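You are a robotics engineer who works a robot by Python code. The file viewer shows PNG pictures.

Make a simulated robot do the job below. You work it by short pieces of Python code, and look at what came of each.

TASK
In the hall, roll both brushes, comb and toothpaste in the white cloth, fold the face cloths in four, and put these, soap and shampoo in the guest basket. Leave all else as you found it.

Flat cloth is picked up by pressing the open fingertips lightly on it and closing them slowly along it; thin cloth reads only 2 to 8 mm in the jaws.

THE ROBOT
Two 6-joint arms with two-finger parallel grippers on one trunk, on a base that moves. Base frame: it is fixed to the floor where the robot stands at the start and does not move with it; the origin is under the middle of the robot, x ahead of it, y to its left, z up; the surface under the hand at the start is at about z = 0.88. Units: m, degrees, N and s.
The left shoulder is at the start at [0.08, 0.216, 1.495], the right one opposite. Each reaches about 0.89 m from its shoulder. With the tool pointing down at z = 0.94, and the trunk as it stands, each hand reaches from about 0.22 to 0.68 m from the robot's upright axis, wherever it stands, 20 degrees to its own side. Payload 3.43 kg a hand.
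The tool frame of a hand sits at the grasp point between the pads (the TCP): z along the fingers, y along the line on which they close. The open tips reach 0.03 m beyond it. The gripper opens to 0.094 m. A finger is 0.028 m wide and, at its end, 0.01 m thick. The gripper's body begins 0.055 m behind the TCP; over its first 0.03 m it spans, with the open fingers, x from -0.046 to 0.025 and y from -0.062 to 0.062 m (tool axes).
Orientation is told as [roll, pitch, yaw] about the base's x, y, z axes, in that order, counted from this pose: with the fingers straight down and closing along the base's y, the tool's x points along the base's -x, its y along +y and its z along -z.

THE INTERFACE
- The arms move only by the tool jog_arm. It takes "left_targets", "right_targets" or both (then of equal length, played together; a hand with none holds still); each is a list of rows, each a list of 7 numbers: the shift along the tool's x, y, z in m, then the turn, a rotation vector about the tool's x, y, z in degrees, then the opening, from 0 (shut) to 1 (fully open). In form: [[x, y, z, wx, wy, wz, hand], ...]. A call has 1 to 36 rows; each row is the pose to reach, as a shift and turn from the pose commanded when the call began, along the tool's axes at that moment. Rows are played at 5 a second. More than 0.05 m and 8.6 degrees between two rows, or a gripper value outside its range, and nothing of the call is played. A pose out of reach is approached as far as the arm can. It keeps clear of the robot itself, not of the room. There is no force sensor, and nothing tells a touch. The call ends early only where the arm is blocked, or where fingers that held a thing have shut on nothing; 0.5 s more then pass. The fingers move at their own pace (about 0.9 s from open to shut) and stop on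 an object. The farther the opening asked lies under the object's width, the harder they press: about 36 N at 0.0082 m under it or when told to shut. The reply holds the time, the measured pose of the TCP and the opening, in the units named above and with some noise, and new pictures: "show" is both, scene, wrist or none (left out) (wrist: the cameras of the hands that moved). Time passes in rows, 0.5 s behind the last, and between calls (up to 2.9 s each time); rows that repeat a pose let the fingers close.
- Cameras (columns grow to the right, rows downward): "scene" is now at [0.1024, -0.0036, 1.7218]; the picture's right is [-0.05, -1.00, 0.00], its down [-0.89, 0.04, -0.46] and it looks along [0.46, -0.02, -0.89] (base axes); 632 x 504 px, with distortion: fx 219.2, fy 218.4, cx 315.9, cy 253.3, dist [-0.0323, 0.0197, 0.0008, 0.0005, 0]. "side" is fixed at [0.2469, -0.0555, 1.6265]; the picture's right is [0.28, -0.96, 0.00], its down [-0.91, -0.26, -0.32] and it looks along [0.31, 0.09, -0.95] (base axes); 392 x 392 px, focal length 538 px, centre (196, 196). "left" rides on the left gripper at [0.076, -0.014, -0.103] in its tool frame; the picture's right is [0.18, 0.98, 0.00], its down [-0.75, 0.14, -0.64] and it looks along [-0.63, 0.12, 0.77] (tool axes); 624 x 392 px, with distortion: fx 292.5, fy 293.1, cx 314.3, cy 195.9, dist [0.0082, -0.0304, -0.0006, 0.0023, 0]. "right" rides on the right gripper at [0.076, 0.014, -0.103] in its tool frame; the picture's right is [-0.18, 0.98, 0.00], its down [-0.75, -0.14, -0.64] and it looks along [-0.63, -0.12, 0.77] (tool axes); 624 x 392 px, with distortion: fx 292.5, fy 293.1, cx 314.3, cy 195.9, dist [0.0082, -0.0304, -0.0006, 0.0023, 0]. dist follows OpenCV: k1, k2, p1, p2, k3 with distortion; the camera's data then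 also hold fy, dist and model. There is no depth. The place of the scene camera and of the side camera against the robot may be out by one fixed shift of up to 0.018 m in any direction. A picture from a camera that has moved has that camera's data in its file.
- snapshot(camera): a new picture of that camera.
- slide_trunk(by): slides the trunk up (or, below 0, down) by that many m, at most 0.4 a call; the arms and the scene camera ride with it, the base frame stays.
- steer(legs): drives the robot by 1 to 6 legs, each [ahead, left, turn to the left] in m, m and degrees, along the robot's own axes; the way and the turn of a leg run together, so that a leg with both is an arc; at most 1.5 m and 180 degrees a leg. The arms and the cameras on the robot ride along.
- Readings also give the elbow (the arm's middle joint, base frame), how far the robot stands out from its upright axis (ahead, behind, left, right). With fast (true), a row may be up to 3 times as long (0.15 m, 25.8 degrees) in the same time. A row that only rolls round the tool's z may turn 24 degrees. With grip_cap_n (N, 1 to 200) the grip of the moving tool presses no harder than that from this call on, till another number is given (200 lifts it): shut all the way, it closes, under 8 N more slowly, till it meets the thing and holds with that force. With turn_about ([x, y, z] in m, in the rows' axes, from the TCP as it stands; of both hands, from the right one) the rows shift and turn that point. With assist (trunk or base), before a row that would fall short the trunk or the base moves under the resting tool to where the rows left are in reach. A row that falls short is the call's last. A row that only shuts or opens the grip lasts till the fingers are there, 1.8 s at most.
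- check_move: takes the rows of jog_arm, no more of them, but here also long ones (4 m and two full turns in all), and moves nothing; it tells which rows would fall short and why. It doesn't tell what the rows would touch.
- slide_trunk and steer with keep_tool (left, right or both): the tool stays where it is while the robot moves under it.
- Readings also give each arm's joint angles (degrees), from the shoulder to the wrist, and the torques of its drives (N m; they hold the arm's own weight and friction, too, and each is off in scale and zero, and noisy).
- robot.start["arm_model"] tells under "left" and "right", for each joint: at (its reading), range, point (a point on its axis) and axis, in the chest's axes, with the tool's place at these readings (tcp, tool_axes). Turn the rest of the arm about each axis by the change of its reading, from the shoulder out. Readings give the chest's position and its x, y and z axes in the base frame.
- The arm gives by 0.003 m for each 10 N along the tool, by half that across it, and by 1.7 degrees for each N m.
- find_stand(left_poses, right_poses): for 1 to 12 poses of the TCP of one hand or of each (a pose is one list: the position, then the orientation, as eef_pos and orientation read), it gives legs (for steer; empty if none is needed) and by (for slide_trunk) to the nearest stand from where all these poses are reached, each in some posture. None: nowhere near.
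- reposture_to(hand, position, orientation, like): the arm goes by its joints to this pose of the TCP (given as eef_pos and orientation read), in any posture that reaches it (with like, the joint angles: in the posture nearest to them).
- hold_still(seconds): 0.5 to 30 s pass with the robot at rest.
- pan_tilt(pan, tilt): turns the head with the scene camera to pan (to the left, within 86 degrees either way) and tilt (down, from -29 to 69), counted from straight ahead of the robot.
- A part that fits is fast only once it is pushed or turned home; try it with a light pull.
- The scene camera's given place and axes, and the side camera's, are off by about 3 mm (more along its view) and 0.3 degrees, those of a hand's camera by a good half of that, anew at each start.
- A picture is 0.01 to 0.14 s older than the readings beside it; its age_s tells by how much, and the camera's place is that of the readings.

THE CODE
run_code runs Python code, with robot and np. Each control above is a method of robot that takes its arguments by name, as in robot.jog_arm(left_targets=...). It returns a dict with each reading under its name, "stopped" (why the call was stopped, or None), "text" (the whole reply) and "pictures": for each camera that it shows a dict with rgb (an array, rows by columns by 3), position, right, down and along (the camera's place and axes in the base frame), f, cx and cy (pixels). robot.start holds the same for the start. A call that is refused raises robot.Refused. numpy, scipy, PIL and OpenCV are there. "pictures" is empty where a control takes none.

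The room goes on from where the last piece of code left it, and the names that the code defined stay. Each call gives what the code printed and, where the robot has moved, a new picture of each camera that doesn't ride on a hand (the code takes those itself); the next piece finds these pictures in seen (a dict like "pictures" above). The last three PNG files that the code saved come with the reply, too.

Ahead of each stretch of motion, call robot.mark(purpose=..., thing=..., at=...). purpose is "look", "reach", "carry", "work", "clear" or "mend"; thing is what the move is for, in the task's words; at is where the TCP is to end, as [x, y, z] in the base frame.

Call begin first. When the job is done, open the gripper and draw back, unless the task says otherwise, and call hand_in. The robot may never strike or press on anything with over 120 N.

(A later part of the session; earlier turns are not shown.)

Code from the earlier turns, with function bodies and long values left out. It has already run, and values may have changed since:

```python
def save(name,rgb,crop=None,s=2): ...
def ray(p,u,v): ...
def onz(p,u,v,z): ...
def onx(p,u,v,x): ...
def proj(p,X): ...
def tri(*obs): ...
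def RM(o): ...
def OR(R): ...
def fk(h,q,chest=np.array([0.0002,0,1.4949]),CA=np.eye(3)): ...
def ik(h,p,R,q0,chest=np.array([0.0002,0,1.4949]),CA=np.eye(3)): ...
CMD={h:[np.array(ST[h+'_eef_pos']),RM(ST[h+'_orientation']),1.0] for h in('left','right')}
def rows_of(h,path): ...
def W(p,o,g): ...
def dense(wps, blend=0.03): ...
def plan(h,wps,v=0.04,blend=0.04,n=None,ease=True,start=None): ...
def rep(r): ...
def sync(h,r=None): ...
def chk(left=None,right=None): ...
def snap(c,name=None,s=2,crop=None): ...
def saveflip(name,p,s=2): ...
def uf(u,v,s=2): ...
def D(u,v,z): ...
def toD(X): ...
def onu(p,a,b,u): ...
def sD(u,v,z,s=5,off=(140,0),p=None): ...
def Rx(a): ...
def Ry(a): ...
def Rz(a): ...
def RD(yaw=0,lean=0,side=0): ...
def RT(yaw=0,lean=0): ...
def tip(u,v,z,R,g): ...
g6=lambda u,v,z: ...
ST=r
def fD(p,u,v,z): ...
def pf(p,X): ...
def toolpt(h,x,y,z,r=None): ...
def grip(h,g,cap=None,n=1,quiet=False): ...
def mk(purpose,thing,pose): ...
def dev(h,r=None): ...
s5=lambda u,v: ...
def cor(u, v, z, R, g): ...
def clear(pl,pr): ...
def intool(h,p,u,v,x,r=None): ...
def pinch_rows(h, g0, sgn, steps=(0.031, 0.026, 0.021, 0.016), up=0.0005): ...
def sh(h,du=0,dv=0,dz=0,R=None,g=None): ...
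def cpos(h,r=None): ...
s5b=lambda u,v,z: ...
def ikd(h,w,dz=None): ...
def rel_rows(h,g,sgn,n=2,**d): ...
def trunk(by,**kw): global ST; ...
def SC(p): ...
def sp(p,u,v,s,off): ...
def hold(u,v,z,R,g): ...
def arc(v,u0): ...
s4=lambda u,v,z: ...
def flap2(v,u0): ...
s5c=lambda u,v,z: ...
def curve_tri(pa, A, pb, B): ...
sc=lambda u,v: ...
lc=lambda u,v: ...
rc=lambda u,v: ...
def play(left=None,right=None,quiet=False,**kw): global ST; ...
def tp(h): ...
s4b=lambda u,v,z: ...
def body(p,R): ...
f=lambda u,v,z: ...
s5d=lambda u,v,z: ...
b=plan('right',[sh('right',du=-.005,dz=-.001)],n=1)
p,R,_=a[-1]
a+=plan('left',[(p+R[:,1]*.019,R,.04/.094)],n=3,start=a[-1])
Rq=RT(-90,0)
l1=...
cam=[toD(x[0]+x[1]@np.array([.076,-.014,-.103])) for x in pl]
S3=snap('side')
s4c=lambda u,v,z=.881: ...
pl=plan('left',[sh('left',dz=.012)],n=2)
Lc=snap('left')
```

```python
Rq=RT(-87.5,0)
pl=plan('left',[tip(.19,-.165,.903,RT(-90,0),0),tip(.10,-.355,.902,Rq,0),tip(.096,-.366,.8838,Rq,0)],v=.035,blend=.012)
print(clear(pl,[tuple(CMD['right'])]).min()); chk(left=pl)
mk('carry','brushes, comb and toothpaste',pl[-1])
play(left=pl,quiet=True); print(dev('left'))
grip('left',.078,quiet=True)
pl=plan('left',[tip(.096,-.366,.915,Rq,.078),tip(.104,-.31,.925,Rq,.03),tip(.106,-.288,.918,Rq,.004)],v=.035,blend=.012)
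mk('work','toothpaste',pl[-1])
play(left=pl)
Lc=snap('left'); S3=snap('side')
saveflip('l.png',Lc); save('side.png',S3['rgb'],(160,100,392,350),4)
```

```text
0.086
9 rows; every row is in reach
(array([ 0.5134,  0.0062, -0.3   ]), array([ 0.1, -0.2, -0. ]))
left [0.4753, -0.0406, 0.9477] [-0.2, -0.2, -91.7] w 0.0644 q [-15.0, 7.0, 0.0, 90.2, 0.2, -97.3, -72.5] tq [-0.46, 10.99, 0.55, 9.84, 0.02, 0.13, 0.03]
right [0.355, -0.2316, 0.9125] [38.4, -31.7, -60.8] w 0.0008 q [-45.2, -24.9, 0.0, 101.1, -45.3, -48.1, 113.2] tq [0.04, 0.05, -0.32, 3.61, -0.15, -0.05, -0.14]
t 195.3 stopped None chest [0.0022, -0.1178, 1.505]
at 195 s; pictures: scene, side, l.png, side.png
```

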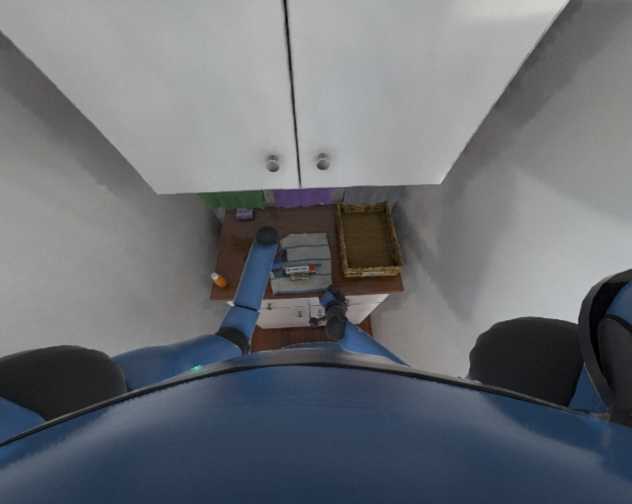

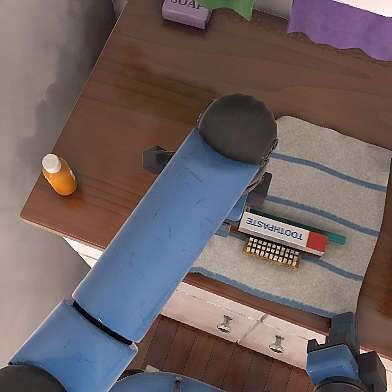

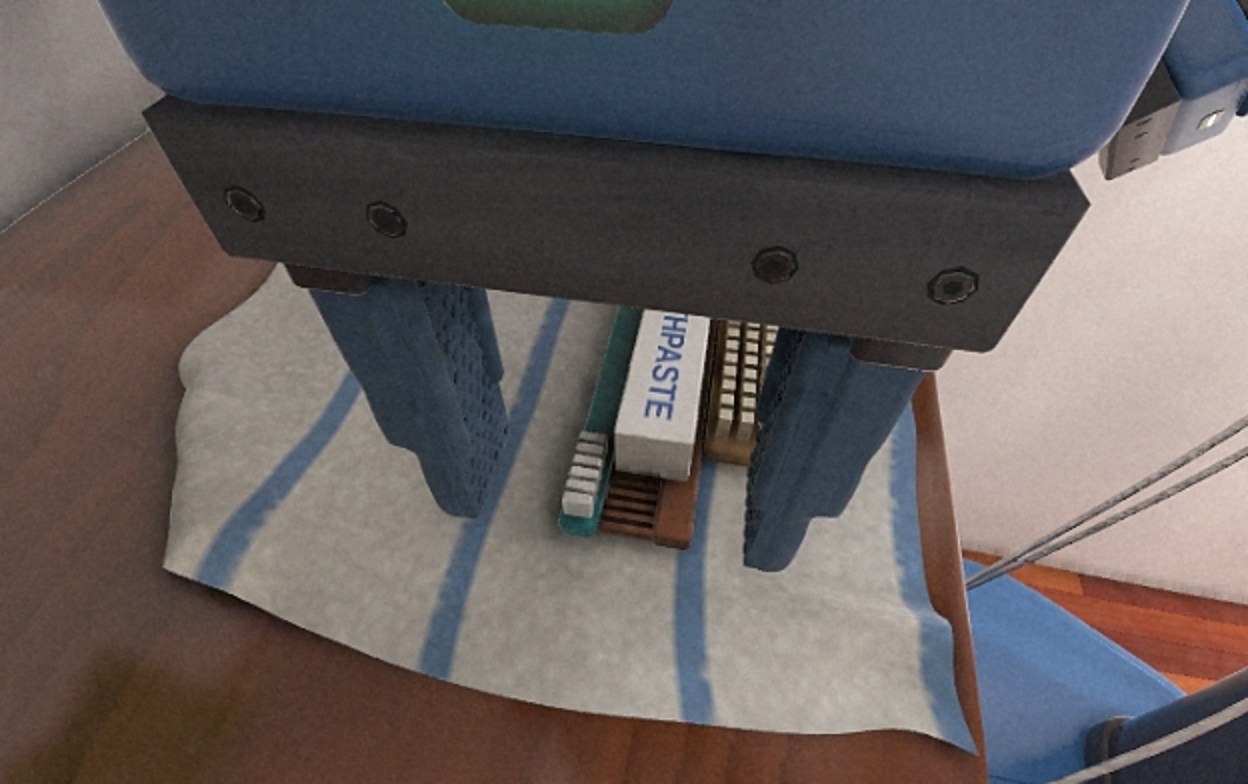

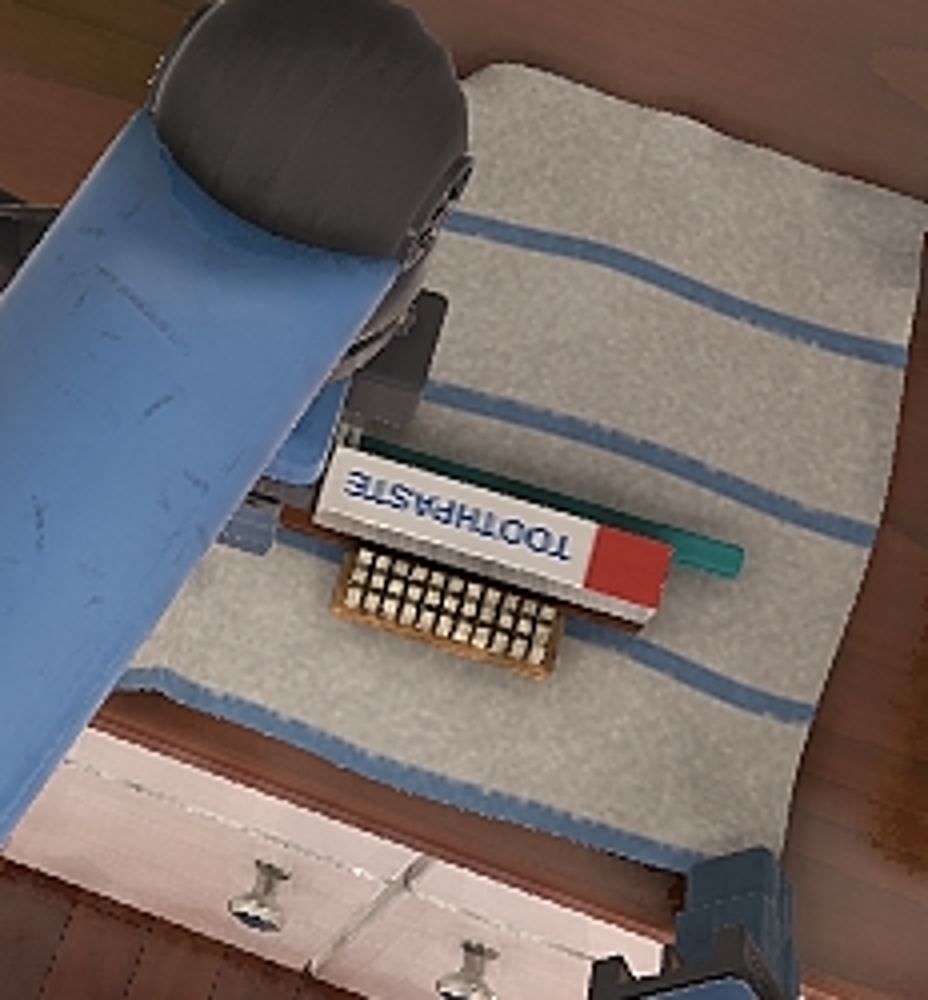

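```python
f=lambda u,v,z:fD(Lc,u,v,z).round(4)
print('carton L top',[f(*q,.906) for q in [(615,432),(694,443)]],'bottom',[f(*q,.886) for q in [(617,470),(688,480)]])
print('comb L',[f(*q,.886) for q in [(602,527),(690,541)]])
print('tb',[f(*q,.888) for q in [(560,522),(596,527)]],'bristle',[f(*q,.896) for q in [(562,492),(588,494),(580,431),(607,434)]])
print('brush',[f(*q,.891) for q in [(708,447),(750,451)]])
print('cloth L edge',[f(*q,.881) for q in [(163,568),(215,586),(435,676),(700,722),(978,757)]])
s4e=lambda u,v,z=.881:toD(onz(*sp(S3,u,v,4,(160,100)),z)).round(4)
print('carton',[s4e(*q,.906) for q in [(337,446),(320,505),(673,547),(657,607)]])
print('brush',[s4e(*q,.891) for q in [(350,548),(333,607),(566,613),(549,672)]])
print('comb',[s4e(*q,.886) for q in [(279,522),(640,628)]],'tb',s4e(742,560,.888))
print('right edge',[s4e(*q) for q in [(810,713),(873,535),(787,850)]])
```

```text
carton L top [array([ 0.1136, -0.3136,  0.906 ]), array([ 0.0897, -0.3152,  0.906 ])] bottom [array([ 0.1128, -0.313 ,  0.886 ]), array([ 0.0895, -0.3146,  0.886 ])]
comb L [array([ 0.1126, -0.2921,  0.886 ]), array([ 0.0856, -0.2937,  0.886 ])]
tb [array([ 0.1251, -0.2898,  0.888 ]), array([ 0.1141, -0.2907,  0.888 ])] bristle [array([ 0.1256, -0.2955,  0.896 ]), array([ 0.1179, -0.2967,  0.896 ]), array([ 0.1265, -0.3185,  0.896 ]), array([ 0.1176, -0.3194,  0.896 ])]
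brush [array([ 0.085 , -0.3254,  0.891 ]), array([ 0.0714, -0.327 ,  0.891 ])]
cloth L edge [array([ 0.2382, -0.251 ,  0.881 ]), array([ 0.2192, -0.25  ,  0.881 ]), array([ 0.1459, -0.2423,  0.881 ]), array([ 0.0755, -0.2475,  0.881 ]), array([ 0.006 , -0.2548,  0.881 ])]
carton [array([ 0.111 , -0.3111,  0.906 ]), array([ 0.0887, -0.3125,  0.906 ]), array([ 0.1169, -0.4314,  0.906 ]), array([ 0.0946, -0.4321,  0.906 ])]
brush [array([ 0.0819, -0.3272,  0.891 ]), array([ 0.0597, -0.3284,  0.891 ]), array([ 0.086 , -0.4052,  0.891 ]), array([ 0.0641, -0.4057,  0.891 ])]
comb [array([ 0.0835, -0.3005,  0.886 ]), array([ 0.0913, -0.4315,  0.886 ])] tb [ 0.1268 -0.4581  0.888 ]
right edge [array([ 0.0844, -0.496 ,  0.881 ]), array([ 0.1544, -0.5008,  0.881 ]), array([ 0.0361, -0.5006,  0.881 ])]
at 195 s; pictures: none, as the robot has not moved
```

```python
Rq=RT(-88,0)
pl=plan('left',[tip(.1005,-.291,.905,Rq,.0)],n=1)
play(left=pl+pl,quiet=True,grip_cap_n=15)
print(ST['left_opening'] if 'left_opening' in ST else [k for k in ST if 'left' in k])
pl=plan('left',[tip(.1005,-.293,.8905,Rq,.0),tip(.1025,-.3400,.8905,Rq,.0)],v=.012,blend=.004)
mk('work','toothpaste',pl[-1])
play(left=pl,quiet=True); print(dev('left'))
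pl=plan('left',[tip(.100,-.333,.912,Rq,.01),tip(.074,-.333,.915,Rq,.036)],v=.02,blend=.008)
mk('reach','nail brush',pl[-1])
play(left=pl)
Lc=snap('left'); S3=snap('side')
saveflip('l.png',Lc); save('side.png',S3['rgb'],(160,100,392,350),4)
```

```text
['left_eef_pos', 'left_orientation', 'left_width', 'left_joint angles', 'left_joint torques', 'left_elbow', "left joints allow a turn about the tool's z of", 'trunk travel left (down, up)']
(array([0.4628, 0.2637, 0.1   ]), array([-0.1, -0.2, -0.2]))
left [0.4403, -0.0836, 0.9452] [0.3, -0.1, -92.5] w 0.0363 q [-22.9, 4.3, 0.0, 93.0, -0.1, -97.0, -65.4] tq [-0.04, 10.13, 0.46, 9.26, -0.03, -0.04, 0.01]
right [0.355, -0.2316, 0.9125] [38.4, -31.7, -60.8] w 0.0008 q [-45.1, -24.9, 0.0, 101.1, -45.4, -48.1, 113.2] tq [-0.29, -0.73, -0.42, 4.01, -0.13, -0.1, -0.12]
t 201.3 stopped None chest [0.0019, -0.1177, 1.505]
at 201 s; pictures: scene, side, l.png, side.png
```

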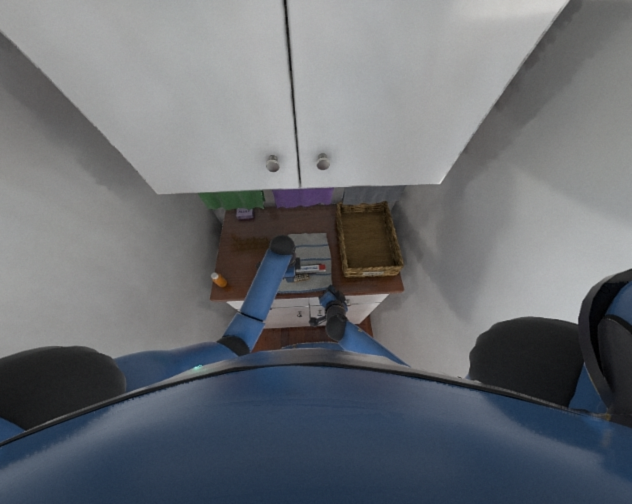

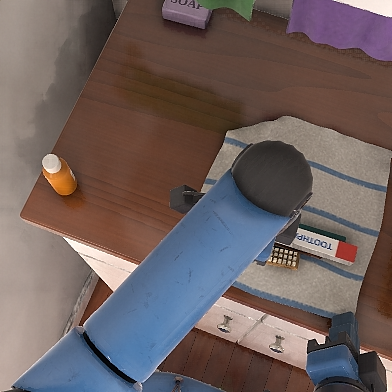

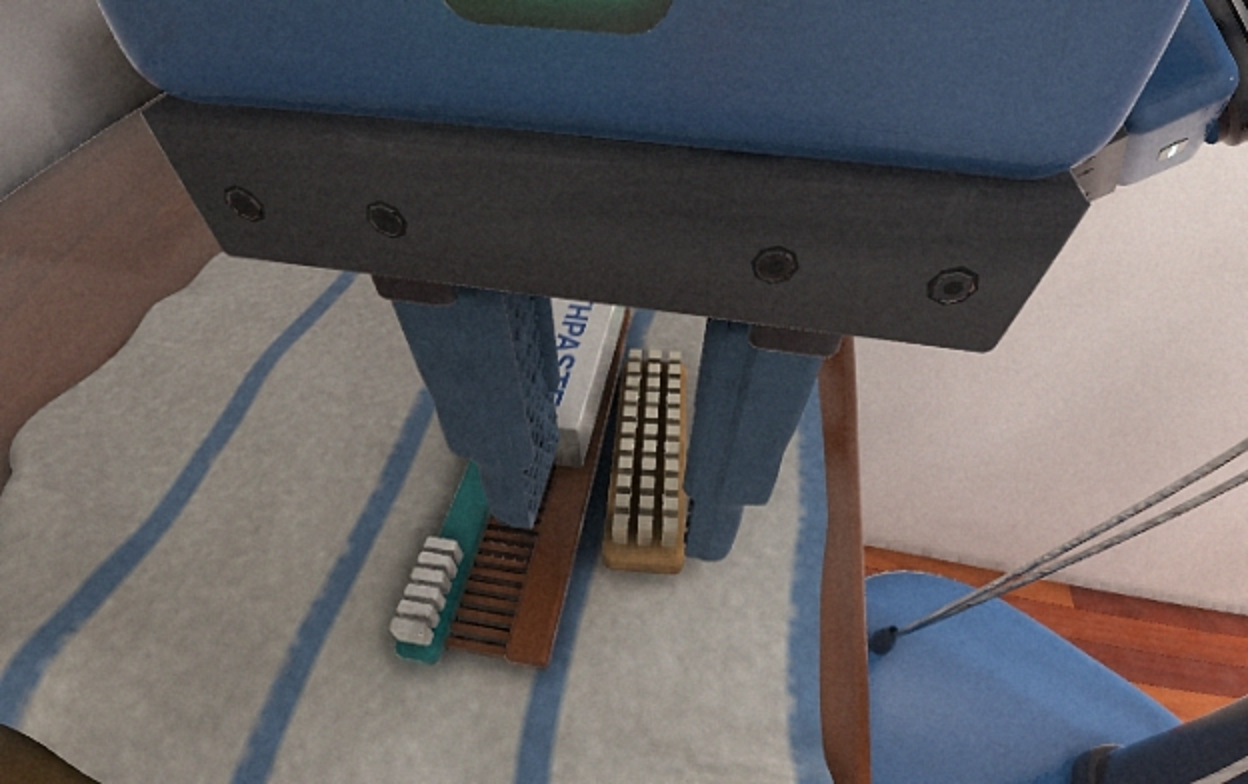

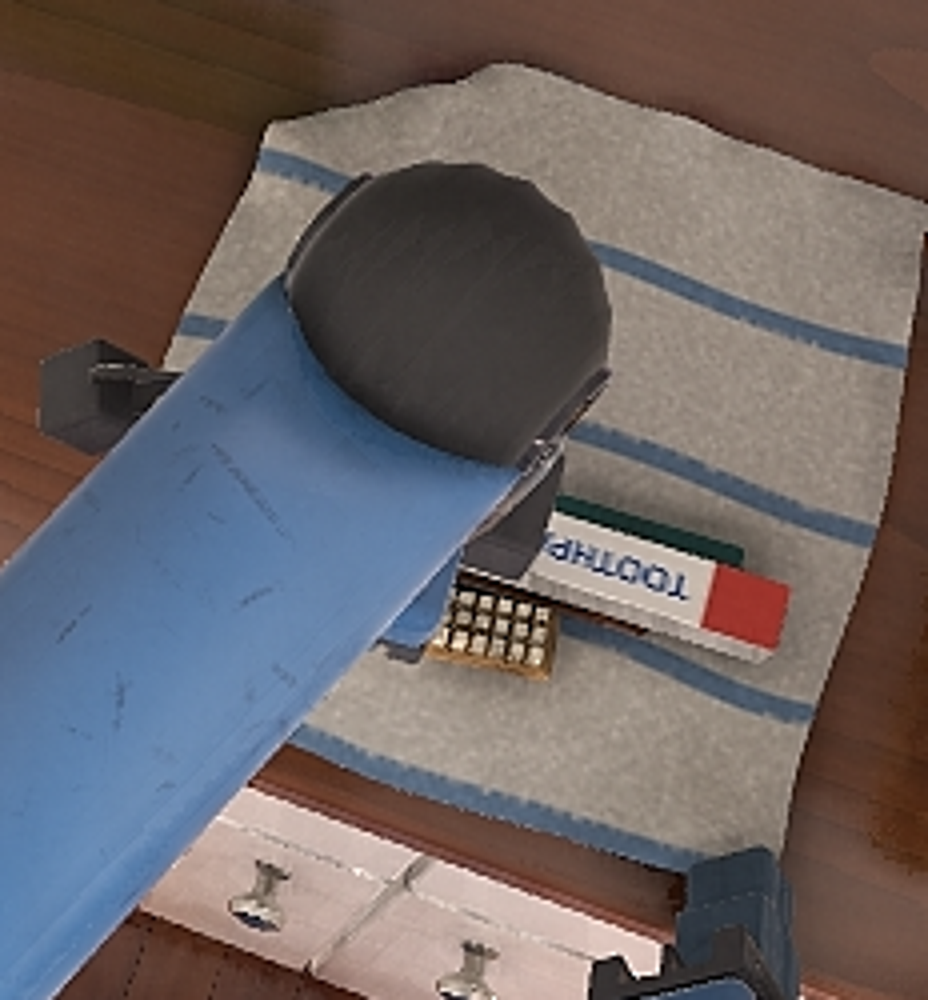

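```python
f=lambda u,v,z:fD(Lc,u,v,z).round(4)
print('carton L',f(579,431,.906),f(582,465,.886),'brush',[f(*q,.891) for q in [(604,555),(684,558),(688,365)]],'comb',f(549,660,.886))
print('carton R',[s4e(*q,.906) for q in [(790,590),(775,648)]])
Rq=RT(-87.5,0)
pl=plan('left',[tip(.0725,-.3345,.8882,Rq,.036)],n=2)
play(left=pl,quiet=True); print(dev('left'))
grip('left',0,cap=15)
Lc=snap('left'); saveflip('l.png',Lc)
```

```text
carton L [ 0.0921 -0.3552  0.906 ] [ 0.0925 -0.3562  0.886 ] brush [array([ 0.0778, -0.3255,  0.891 ]), array([ 0.0556, -0.3293,  0.891 ]), array([ 0.0647, -0.4025,  0.891 ])] comb [ 0.0857 -0.2967  0.886 ]
carton R [array([ 0.1162, -0.4731,  0.906 ]), array([ 0.0949, -0.4735,  0.906 ])]
REPLY: ['stopped in row 2 (left hand): the arm was blocked; the commanded pose is now the measured one']
[(array([ 0.7227,  0.851 , 12.1   ]), array([-0.1, -0.2, -0.2]))]
left [0.439, -0.0842, 0.9303] [0.2, -0.1, -92.0] w 0.0363 q [-23.1, 4.2, 0.0, 90.5, 0.0, -94.5, -64.7] tq [-0.73, 9.85, 0.6, 8.46, -0.13, 0.09, 0.03]
right [0.355, -0.2316, 0.9126] [38.2, -31.6, -60.7] w 0.0008 q [-45.1, -24.9, 0.0, 101.2, -45.1, -48.2, 112.9] tq [0.41, 1.35, -0.3, 4.73, -0.36, 0.03, -0.16]
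t 202.3 stopped stopped in row 2 (left hand): the arm was blocked; the commanded pose is now the measured one chest [0.0022, -0.1177, 1.505]
Traceback (most recent call last):
  File "code102", line 6, in <module>
    play(left=pl,quiet=True); print(dev('left'))
    ~~~~^^^^^^^^^^^^^^^^^^^^
  File "code69", line 16, in play
    raise RuntimeError('stopped/off: '+str(r['stopped']))
RuntimeError: stopped/off: stopped in row 2 (left hand): the arm was blocked; the commanded pose is now the measured one
at 202 s; pictures: scene, side
```

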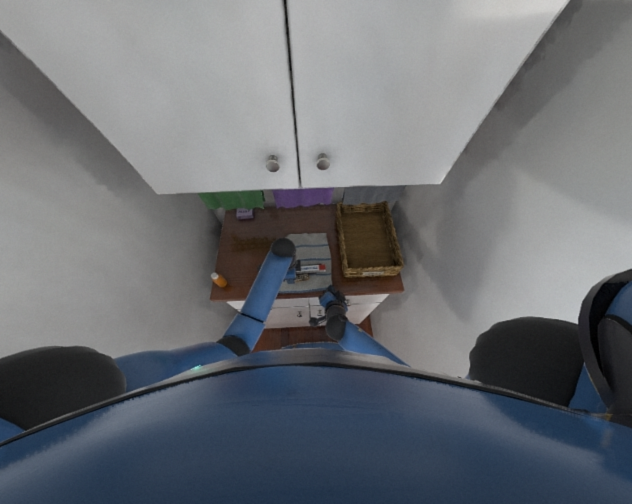

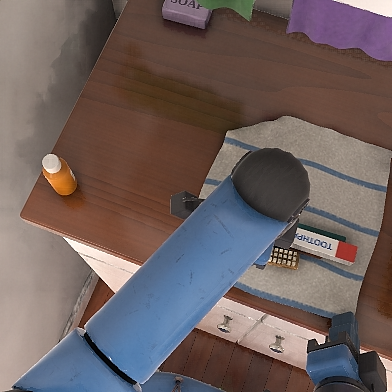

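```python
Lc=snap('left'); saveflip('l.png',Lc)
f=lambda u,v,z:fD(Lc,u,v,z).round(4)
print(tp('left'))
save('lz.png',np.asarray(Lc['rgb'])[::-1,::-1],(200,160,420,360),5)
```

```text
[ 0.0733 -0.3337  0.9003]
at 202 s; pictures: l.png, lz.png
```

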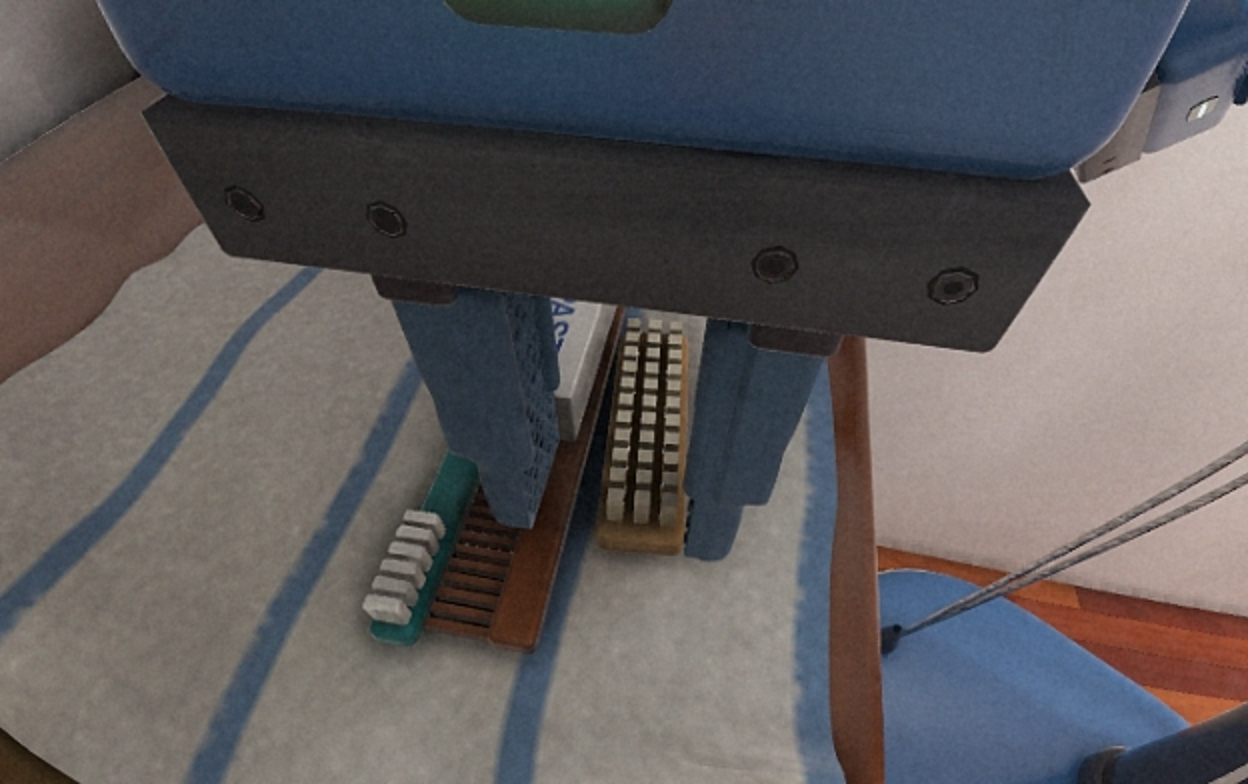

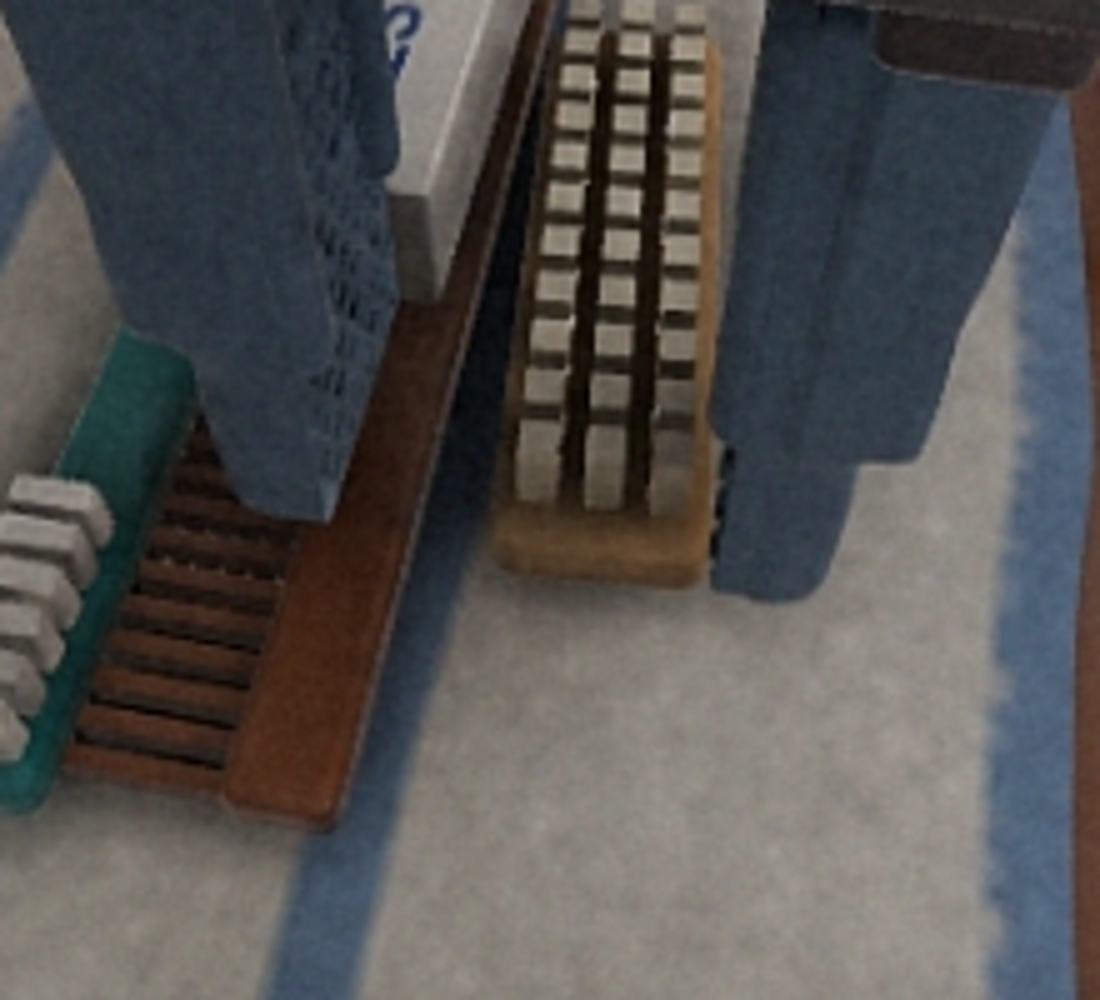

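```python
Rq=RT(-85,0)
pl=[tip(.0680,-.3345,.9035,Rq,.039),tip(.0675,-.3345,.896,Rq,.039),tip(.0675,-.3345,.8885,Rq,.039)]
mk('mend','nail brush',pl[-1])
play(left=pl,quiet=True); print(dev('left'))
grip('left',0,cap=15); print(dev('left'))
Lc=snap('left'); saveflip('l.png',Lc)
```

```text
(array([0.3679, 0.0472, 0.    ]), array([-0. ,  0.1, -0. ]))
left [0.4332, -0.0847, 0.9184] [0.0, 0.0, -89.3] w 0.0242 q [-23.5, 3.7, 0.0, 89.0, 0.0, -92.6, -61.6] tq [-1.16, 8.97, 0.62, 9.45, -0.11, 0.09, 0.08]
right [0.355, -0.2316, 0.9126] [38.2, -31.6, -60.7] w 0.0008 q [-45.1, -24.9, 0.0, 101.2, -45.1, -48.2, 112.9] tq [0.24, 1.06, -0.33, 4.86, -0.45, 0.05, -0.11]
t 204.6 stopped None chest [0.0022, -0.1177, 1.505]
(array([-0.0235, -0.0825, -0.1   ]), array([0., 0., 0.]))
at 205 s; pictures: scene, side, l.png
```

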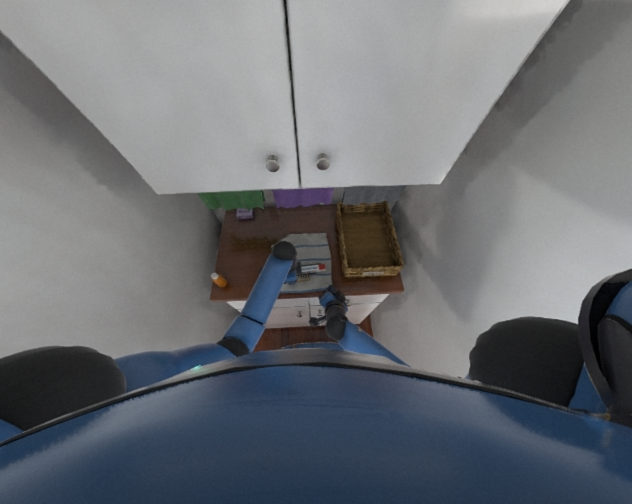

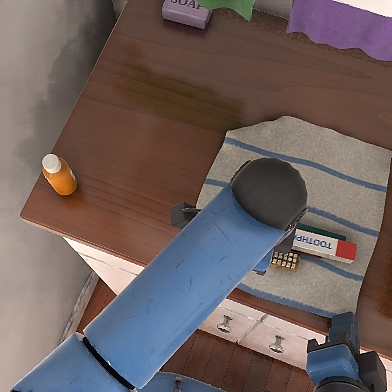

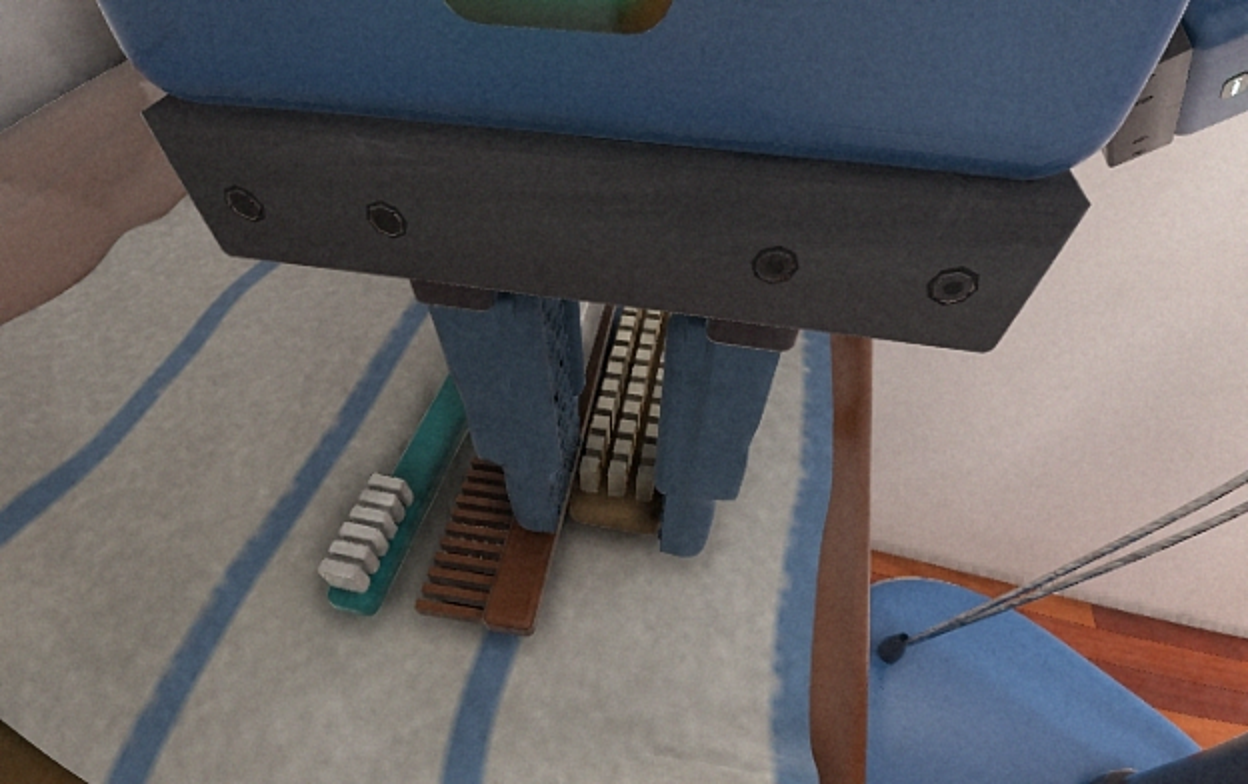

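```python
Rq=RT(-88,0)
w=[tip(.0755,-.3345,.8885,RT(-86,0),0),tip(.073,-.3345,.899,RT(-86,0),0),tip(.074,-.277,.900,Rq,0),tip(.099,-.277,.900,Rq,0),tip(.099,-.2805,.8948,Rq,0)]
pl=plan('left',w[:1],n=2)+plan('left',w[1:],start=w[0],v=.014,blend=.004)
mk('carry','nail brush',pl[-1])
play(left=pl); print(dev('left'))
Lc=snap('left'); S3=snap('side')
saveflip('l.png',Lc); save('side.png',S3['rgb'],(160,100,392,350),4)
```

```text
left [0.4693, -0.0342, 0.9262] [0.1, -0.1, -92.2] w 0.0242 q [-14.4, 5.7, 0.0, 87.8, 0.1, -93.5, -73.6] tq [-0.9, 8.51, 0.68, 7.88, -0.36, 0.04, 0.05]
right [0.3549, -0.2317, 0.9126] [38.2, -31.6, -60.7] w 0.0008 q [-45.1, -24.8, 0.0, 101.2, -45.1, -48.2, 112.9] tq [0.21, 1.45, -0.29, 4.51, -0.54, 0.06, -0.1]
t 207.2 stopped None chest [0.0017, -0.1179, 1.5051]
(array([ 0.6885, -1.0179,  1.4   ]), array([-0.1, -0.1,  0.1]))
at 207 s; pictures: scene, side, l.png, side.png
```

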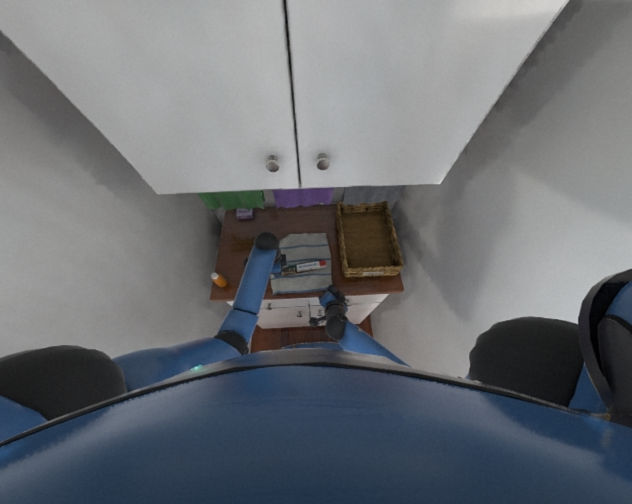

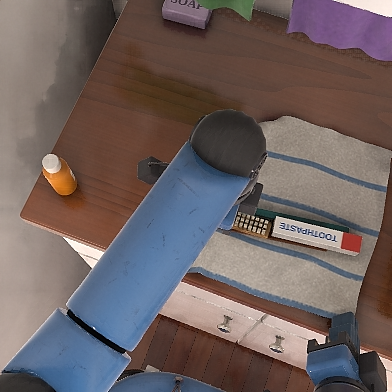

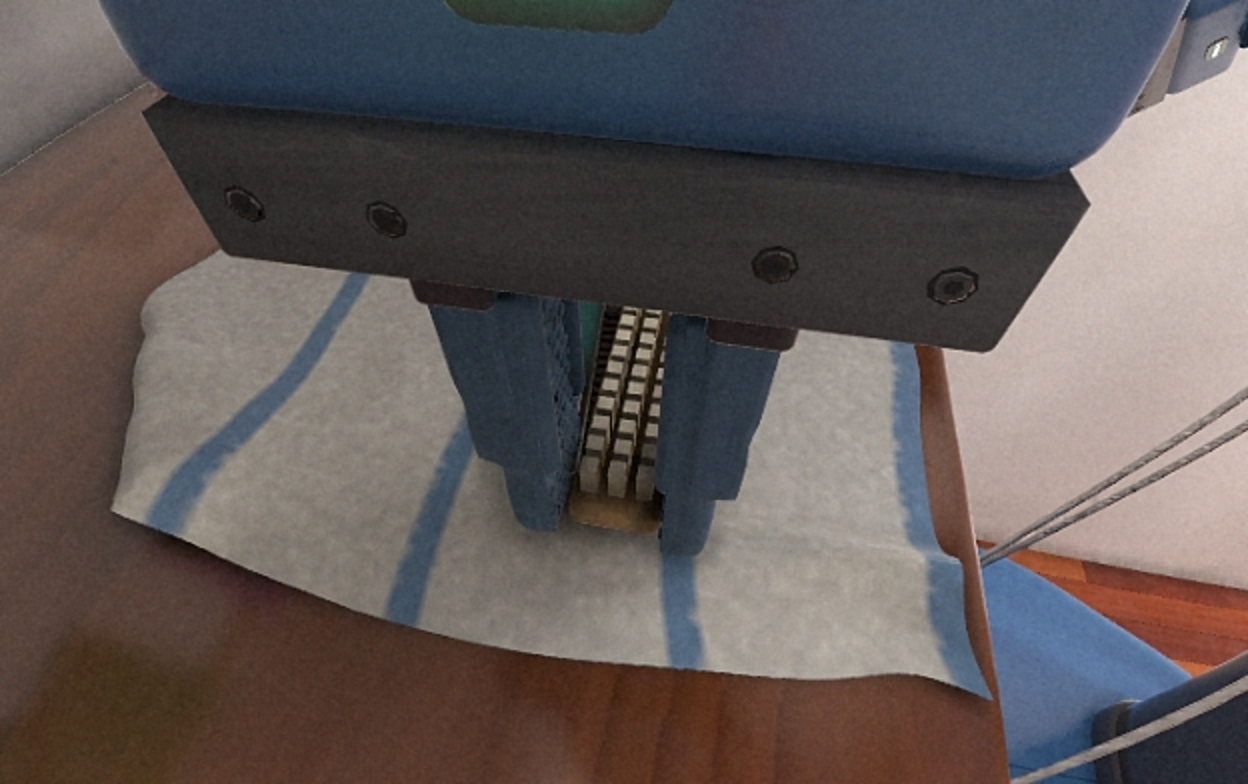

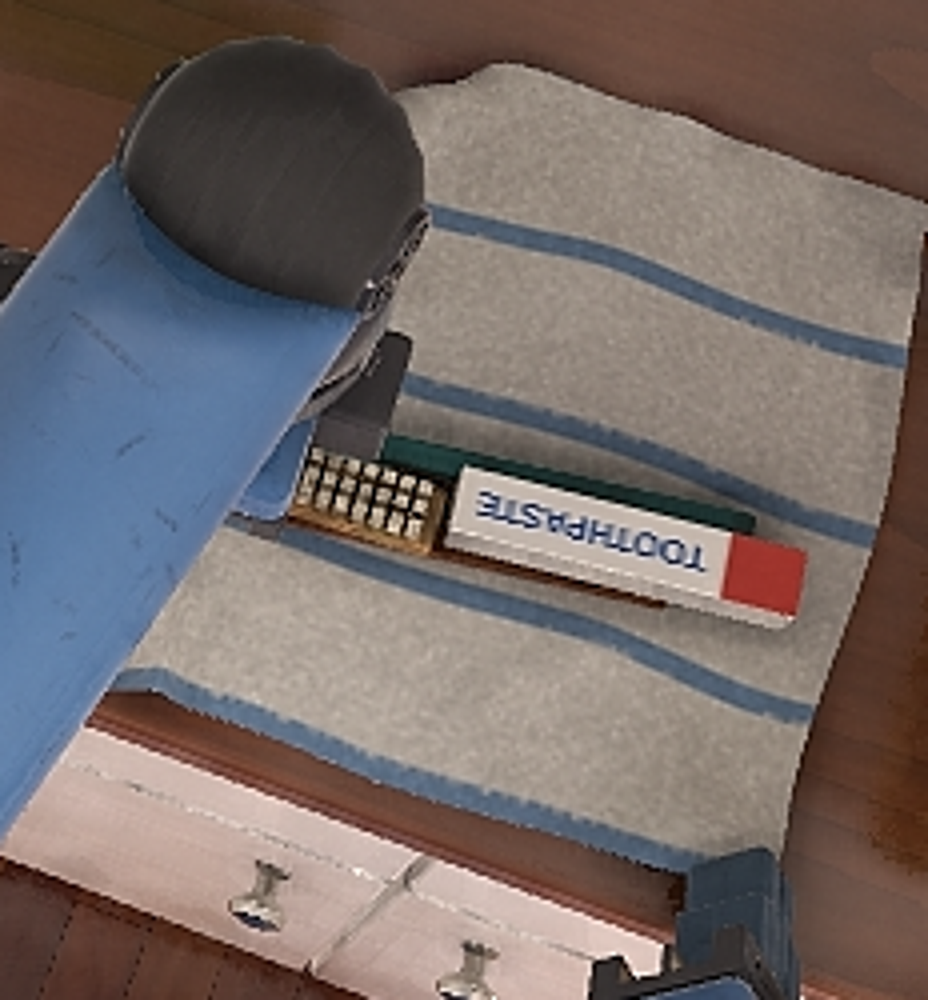

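```python
f=lambda u,v,z:fD(Lc,u,v,z).round(4)
print('table edge',[f(*q,.879) for q in [(943,350),(975,540),(1000,700)]],'hem',[f(*q,.881) for q in [(917,350),(925,470),(965,620),(991,698)]])
grip('left',.031,quiet=True)
RH=RD(-88,40)
def upper(u,v,z,R,g): # pose from the inner tip edge of the +y finger
    return (D(u,v,z)-0.03*R[:,2]-g/2*R[:,1],R,g/.094)
pl=plan('left',[tip(.099,-.279,.918,Rq,.031),tip(.05,-.275,.93,RD(-88,20),.04),upper(.021,-.277,.897,RH,.042)],v=.035,blend=.015)
print(clear(pl,[tuple(CMD['right'])]).min()); chk(left=pl)
mk('reach','white cloth',pl[-1])
play(left=pl)
Lc=snap('left'); S3=snap('side')
saveflip('l.png',Lc); save('side.png',S3['rgb'],(160,100,392,350),4)
```

```text
table edge [array([ 0.0023, -0.3723,  0.879 ]), array([ 0.003 , -0.2978,  0.879 ]), array([ 0.0032, -0.2565,  0.879 ])] hem [array([ 0.0124, -0.3681,  0.881 ]), array([ 0.0151, -0.317 ,  0.881 ]), array([ 0.0099, -0.2734,  0.881 ]), array([ 0.0063, -0.2559,  0.881 ])]
0.111
9 rows; every row is in reach
left [0.356, -0.0222, 0.9064] [39.9, -1.3, -92.9] w 0.0413 q [-35.0, -28.1, 0.0, 105.7, -29.8, -47.2, -38.8] tq [-0.86, 0.35, 0.69, 9.38, -0.61, 0.52, 0.02]
right [0.3549, -0.2316, 0.9126] [38.2, -31.7, -60.7] w 0.0008 q [-45.1, -24.9, 0.0, 101.2, -45.1, -48.3, 112.9] tq [-0.22, 0.92, -0.38, 5.22, -0.45, 0.05, -0.09]
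t 213.3 stopped None chest [0.0021, -0.1175, 1.505]
at 213 s; pictures: scene, side, l.png, side.png
```

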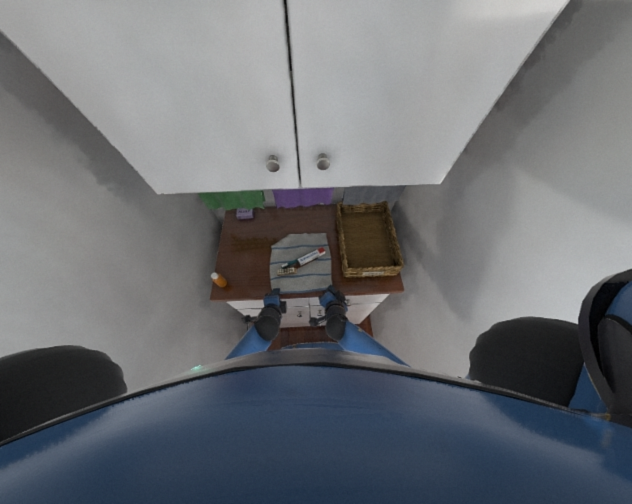

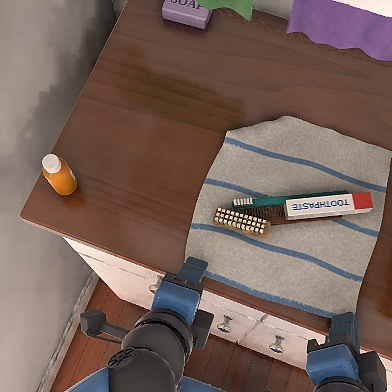

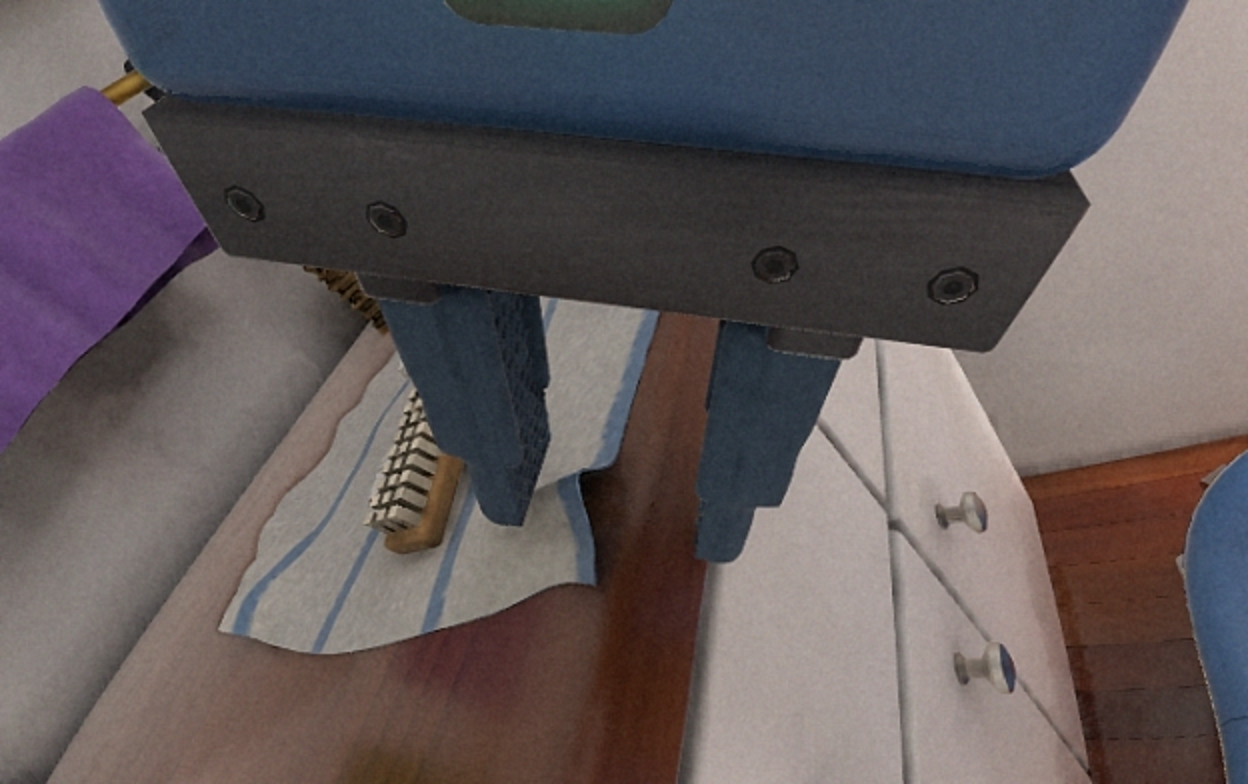

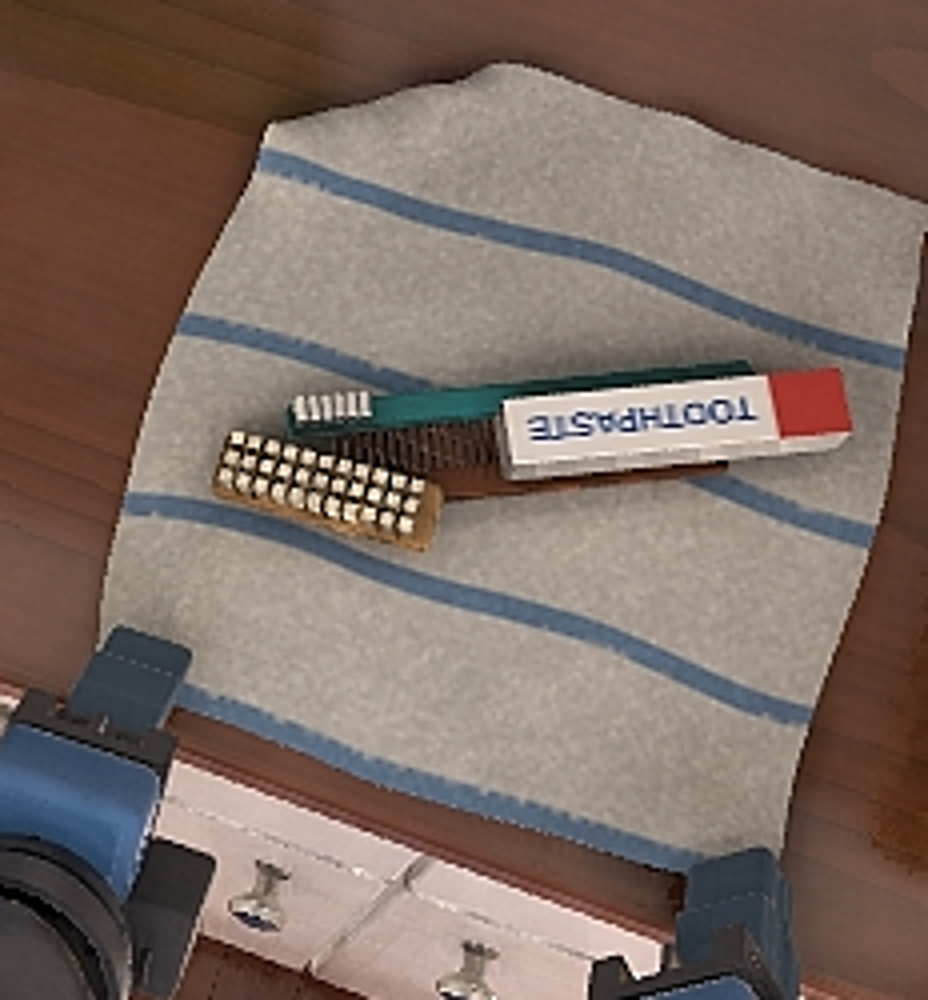

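```python
print('carton',[s4e(*q,.907) for q in [(503,401),(510,464),(838,368),(852,432)]])
print('brush',[s4e(*q,.891) for q in [(230,440),(212,490),(443,488),(428,548)]])
print('comb',[s4e(*q,.887) for q in [(445,500),(727,470)]],'tb',[s4e(*q,.889) for q in [(288,405),(748,362)]])
pl=plan('left',[tip(.02,-.28,.92,RD(-85,35),.045),tip(.09,-.345,.95,RD(-75,12),.06),tip(.147,-.400,.935,RT(-68,0),.062)],v=.04,blend=.02)
print(clear(pl,[tuple(CMD['right'])]).min())
mk('mend','comb, toothbrush and toothpaste',pl[-1])
play(left=pl)
Lc=snap('left'); saveflip('l.png',Lc)
```

```text
carton [array([ 0.1468, -0.3606,  0.907 ]), array([ 0.1255, -0.3698,  0.907 ]), array([ 0.2   , -0.4681,  0.907 ]), array([ 0.1785, -0.4787,  0.907 ])]
brush [array([ 0.1047, -0.2742,  0.891 ]), array([ 0.0849, -0.2745,  0.891 ]), array([ 0.1142, -0.3511,  0.891 ]), array([ 0.0915, -0.3529,  0.891 ])]
comb [array([ 0.1115, -0.3533,  0.887 ]), array([ 0.1574, -0.4445,  0.887 ])] tb [array([ 0.125 , -0.2892,  0.889 ]), array([ 0.1989, -0.4404,  0.889 ])]
0.092
left [0.508, -0.1563, 0.9648] [0.0, 0.1, -72.2] w 0.062 q [-27.0, 20.2, 0.0, 75.1, 0.0, -95.3, -41.1] tq [-1.28, 14.59, 0.59, 9.49, -0.08, -0.03, 0.05]
right [0.3549, -0.2317, 0.9126] [38.2, -31.6, -60.7] w 0.0008 q [-45.1, -24.9, 0.0, 101.2, -45.1, -48.3, 112.9] tq [-0.17, 0.75, -0.42, 5.22, -0.43, 0.04, -0.11]
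t 215.5 stopped None chest [0.0022, -0.1178, 1.505]
at 216 s; pictures: scene, side, l.png
```

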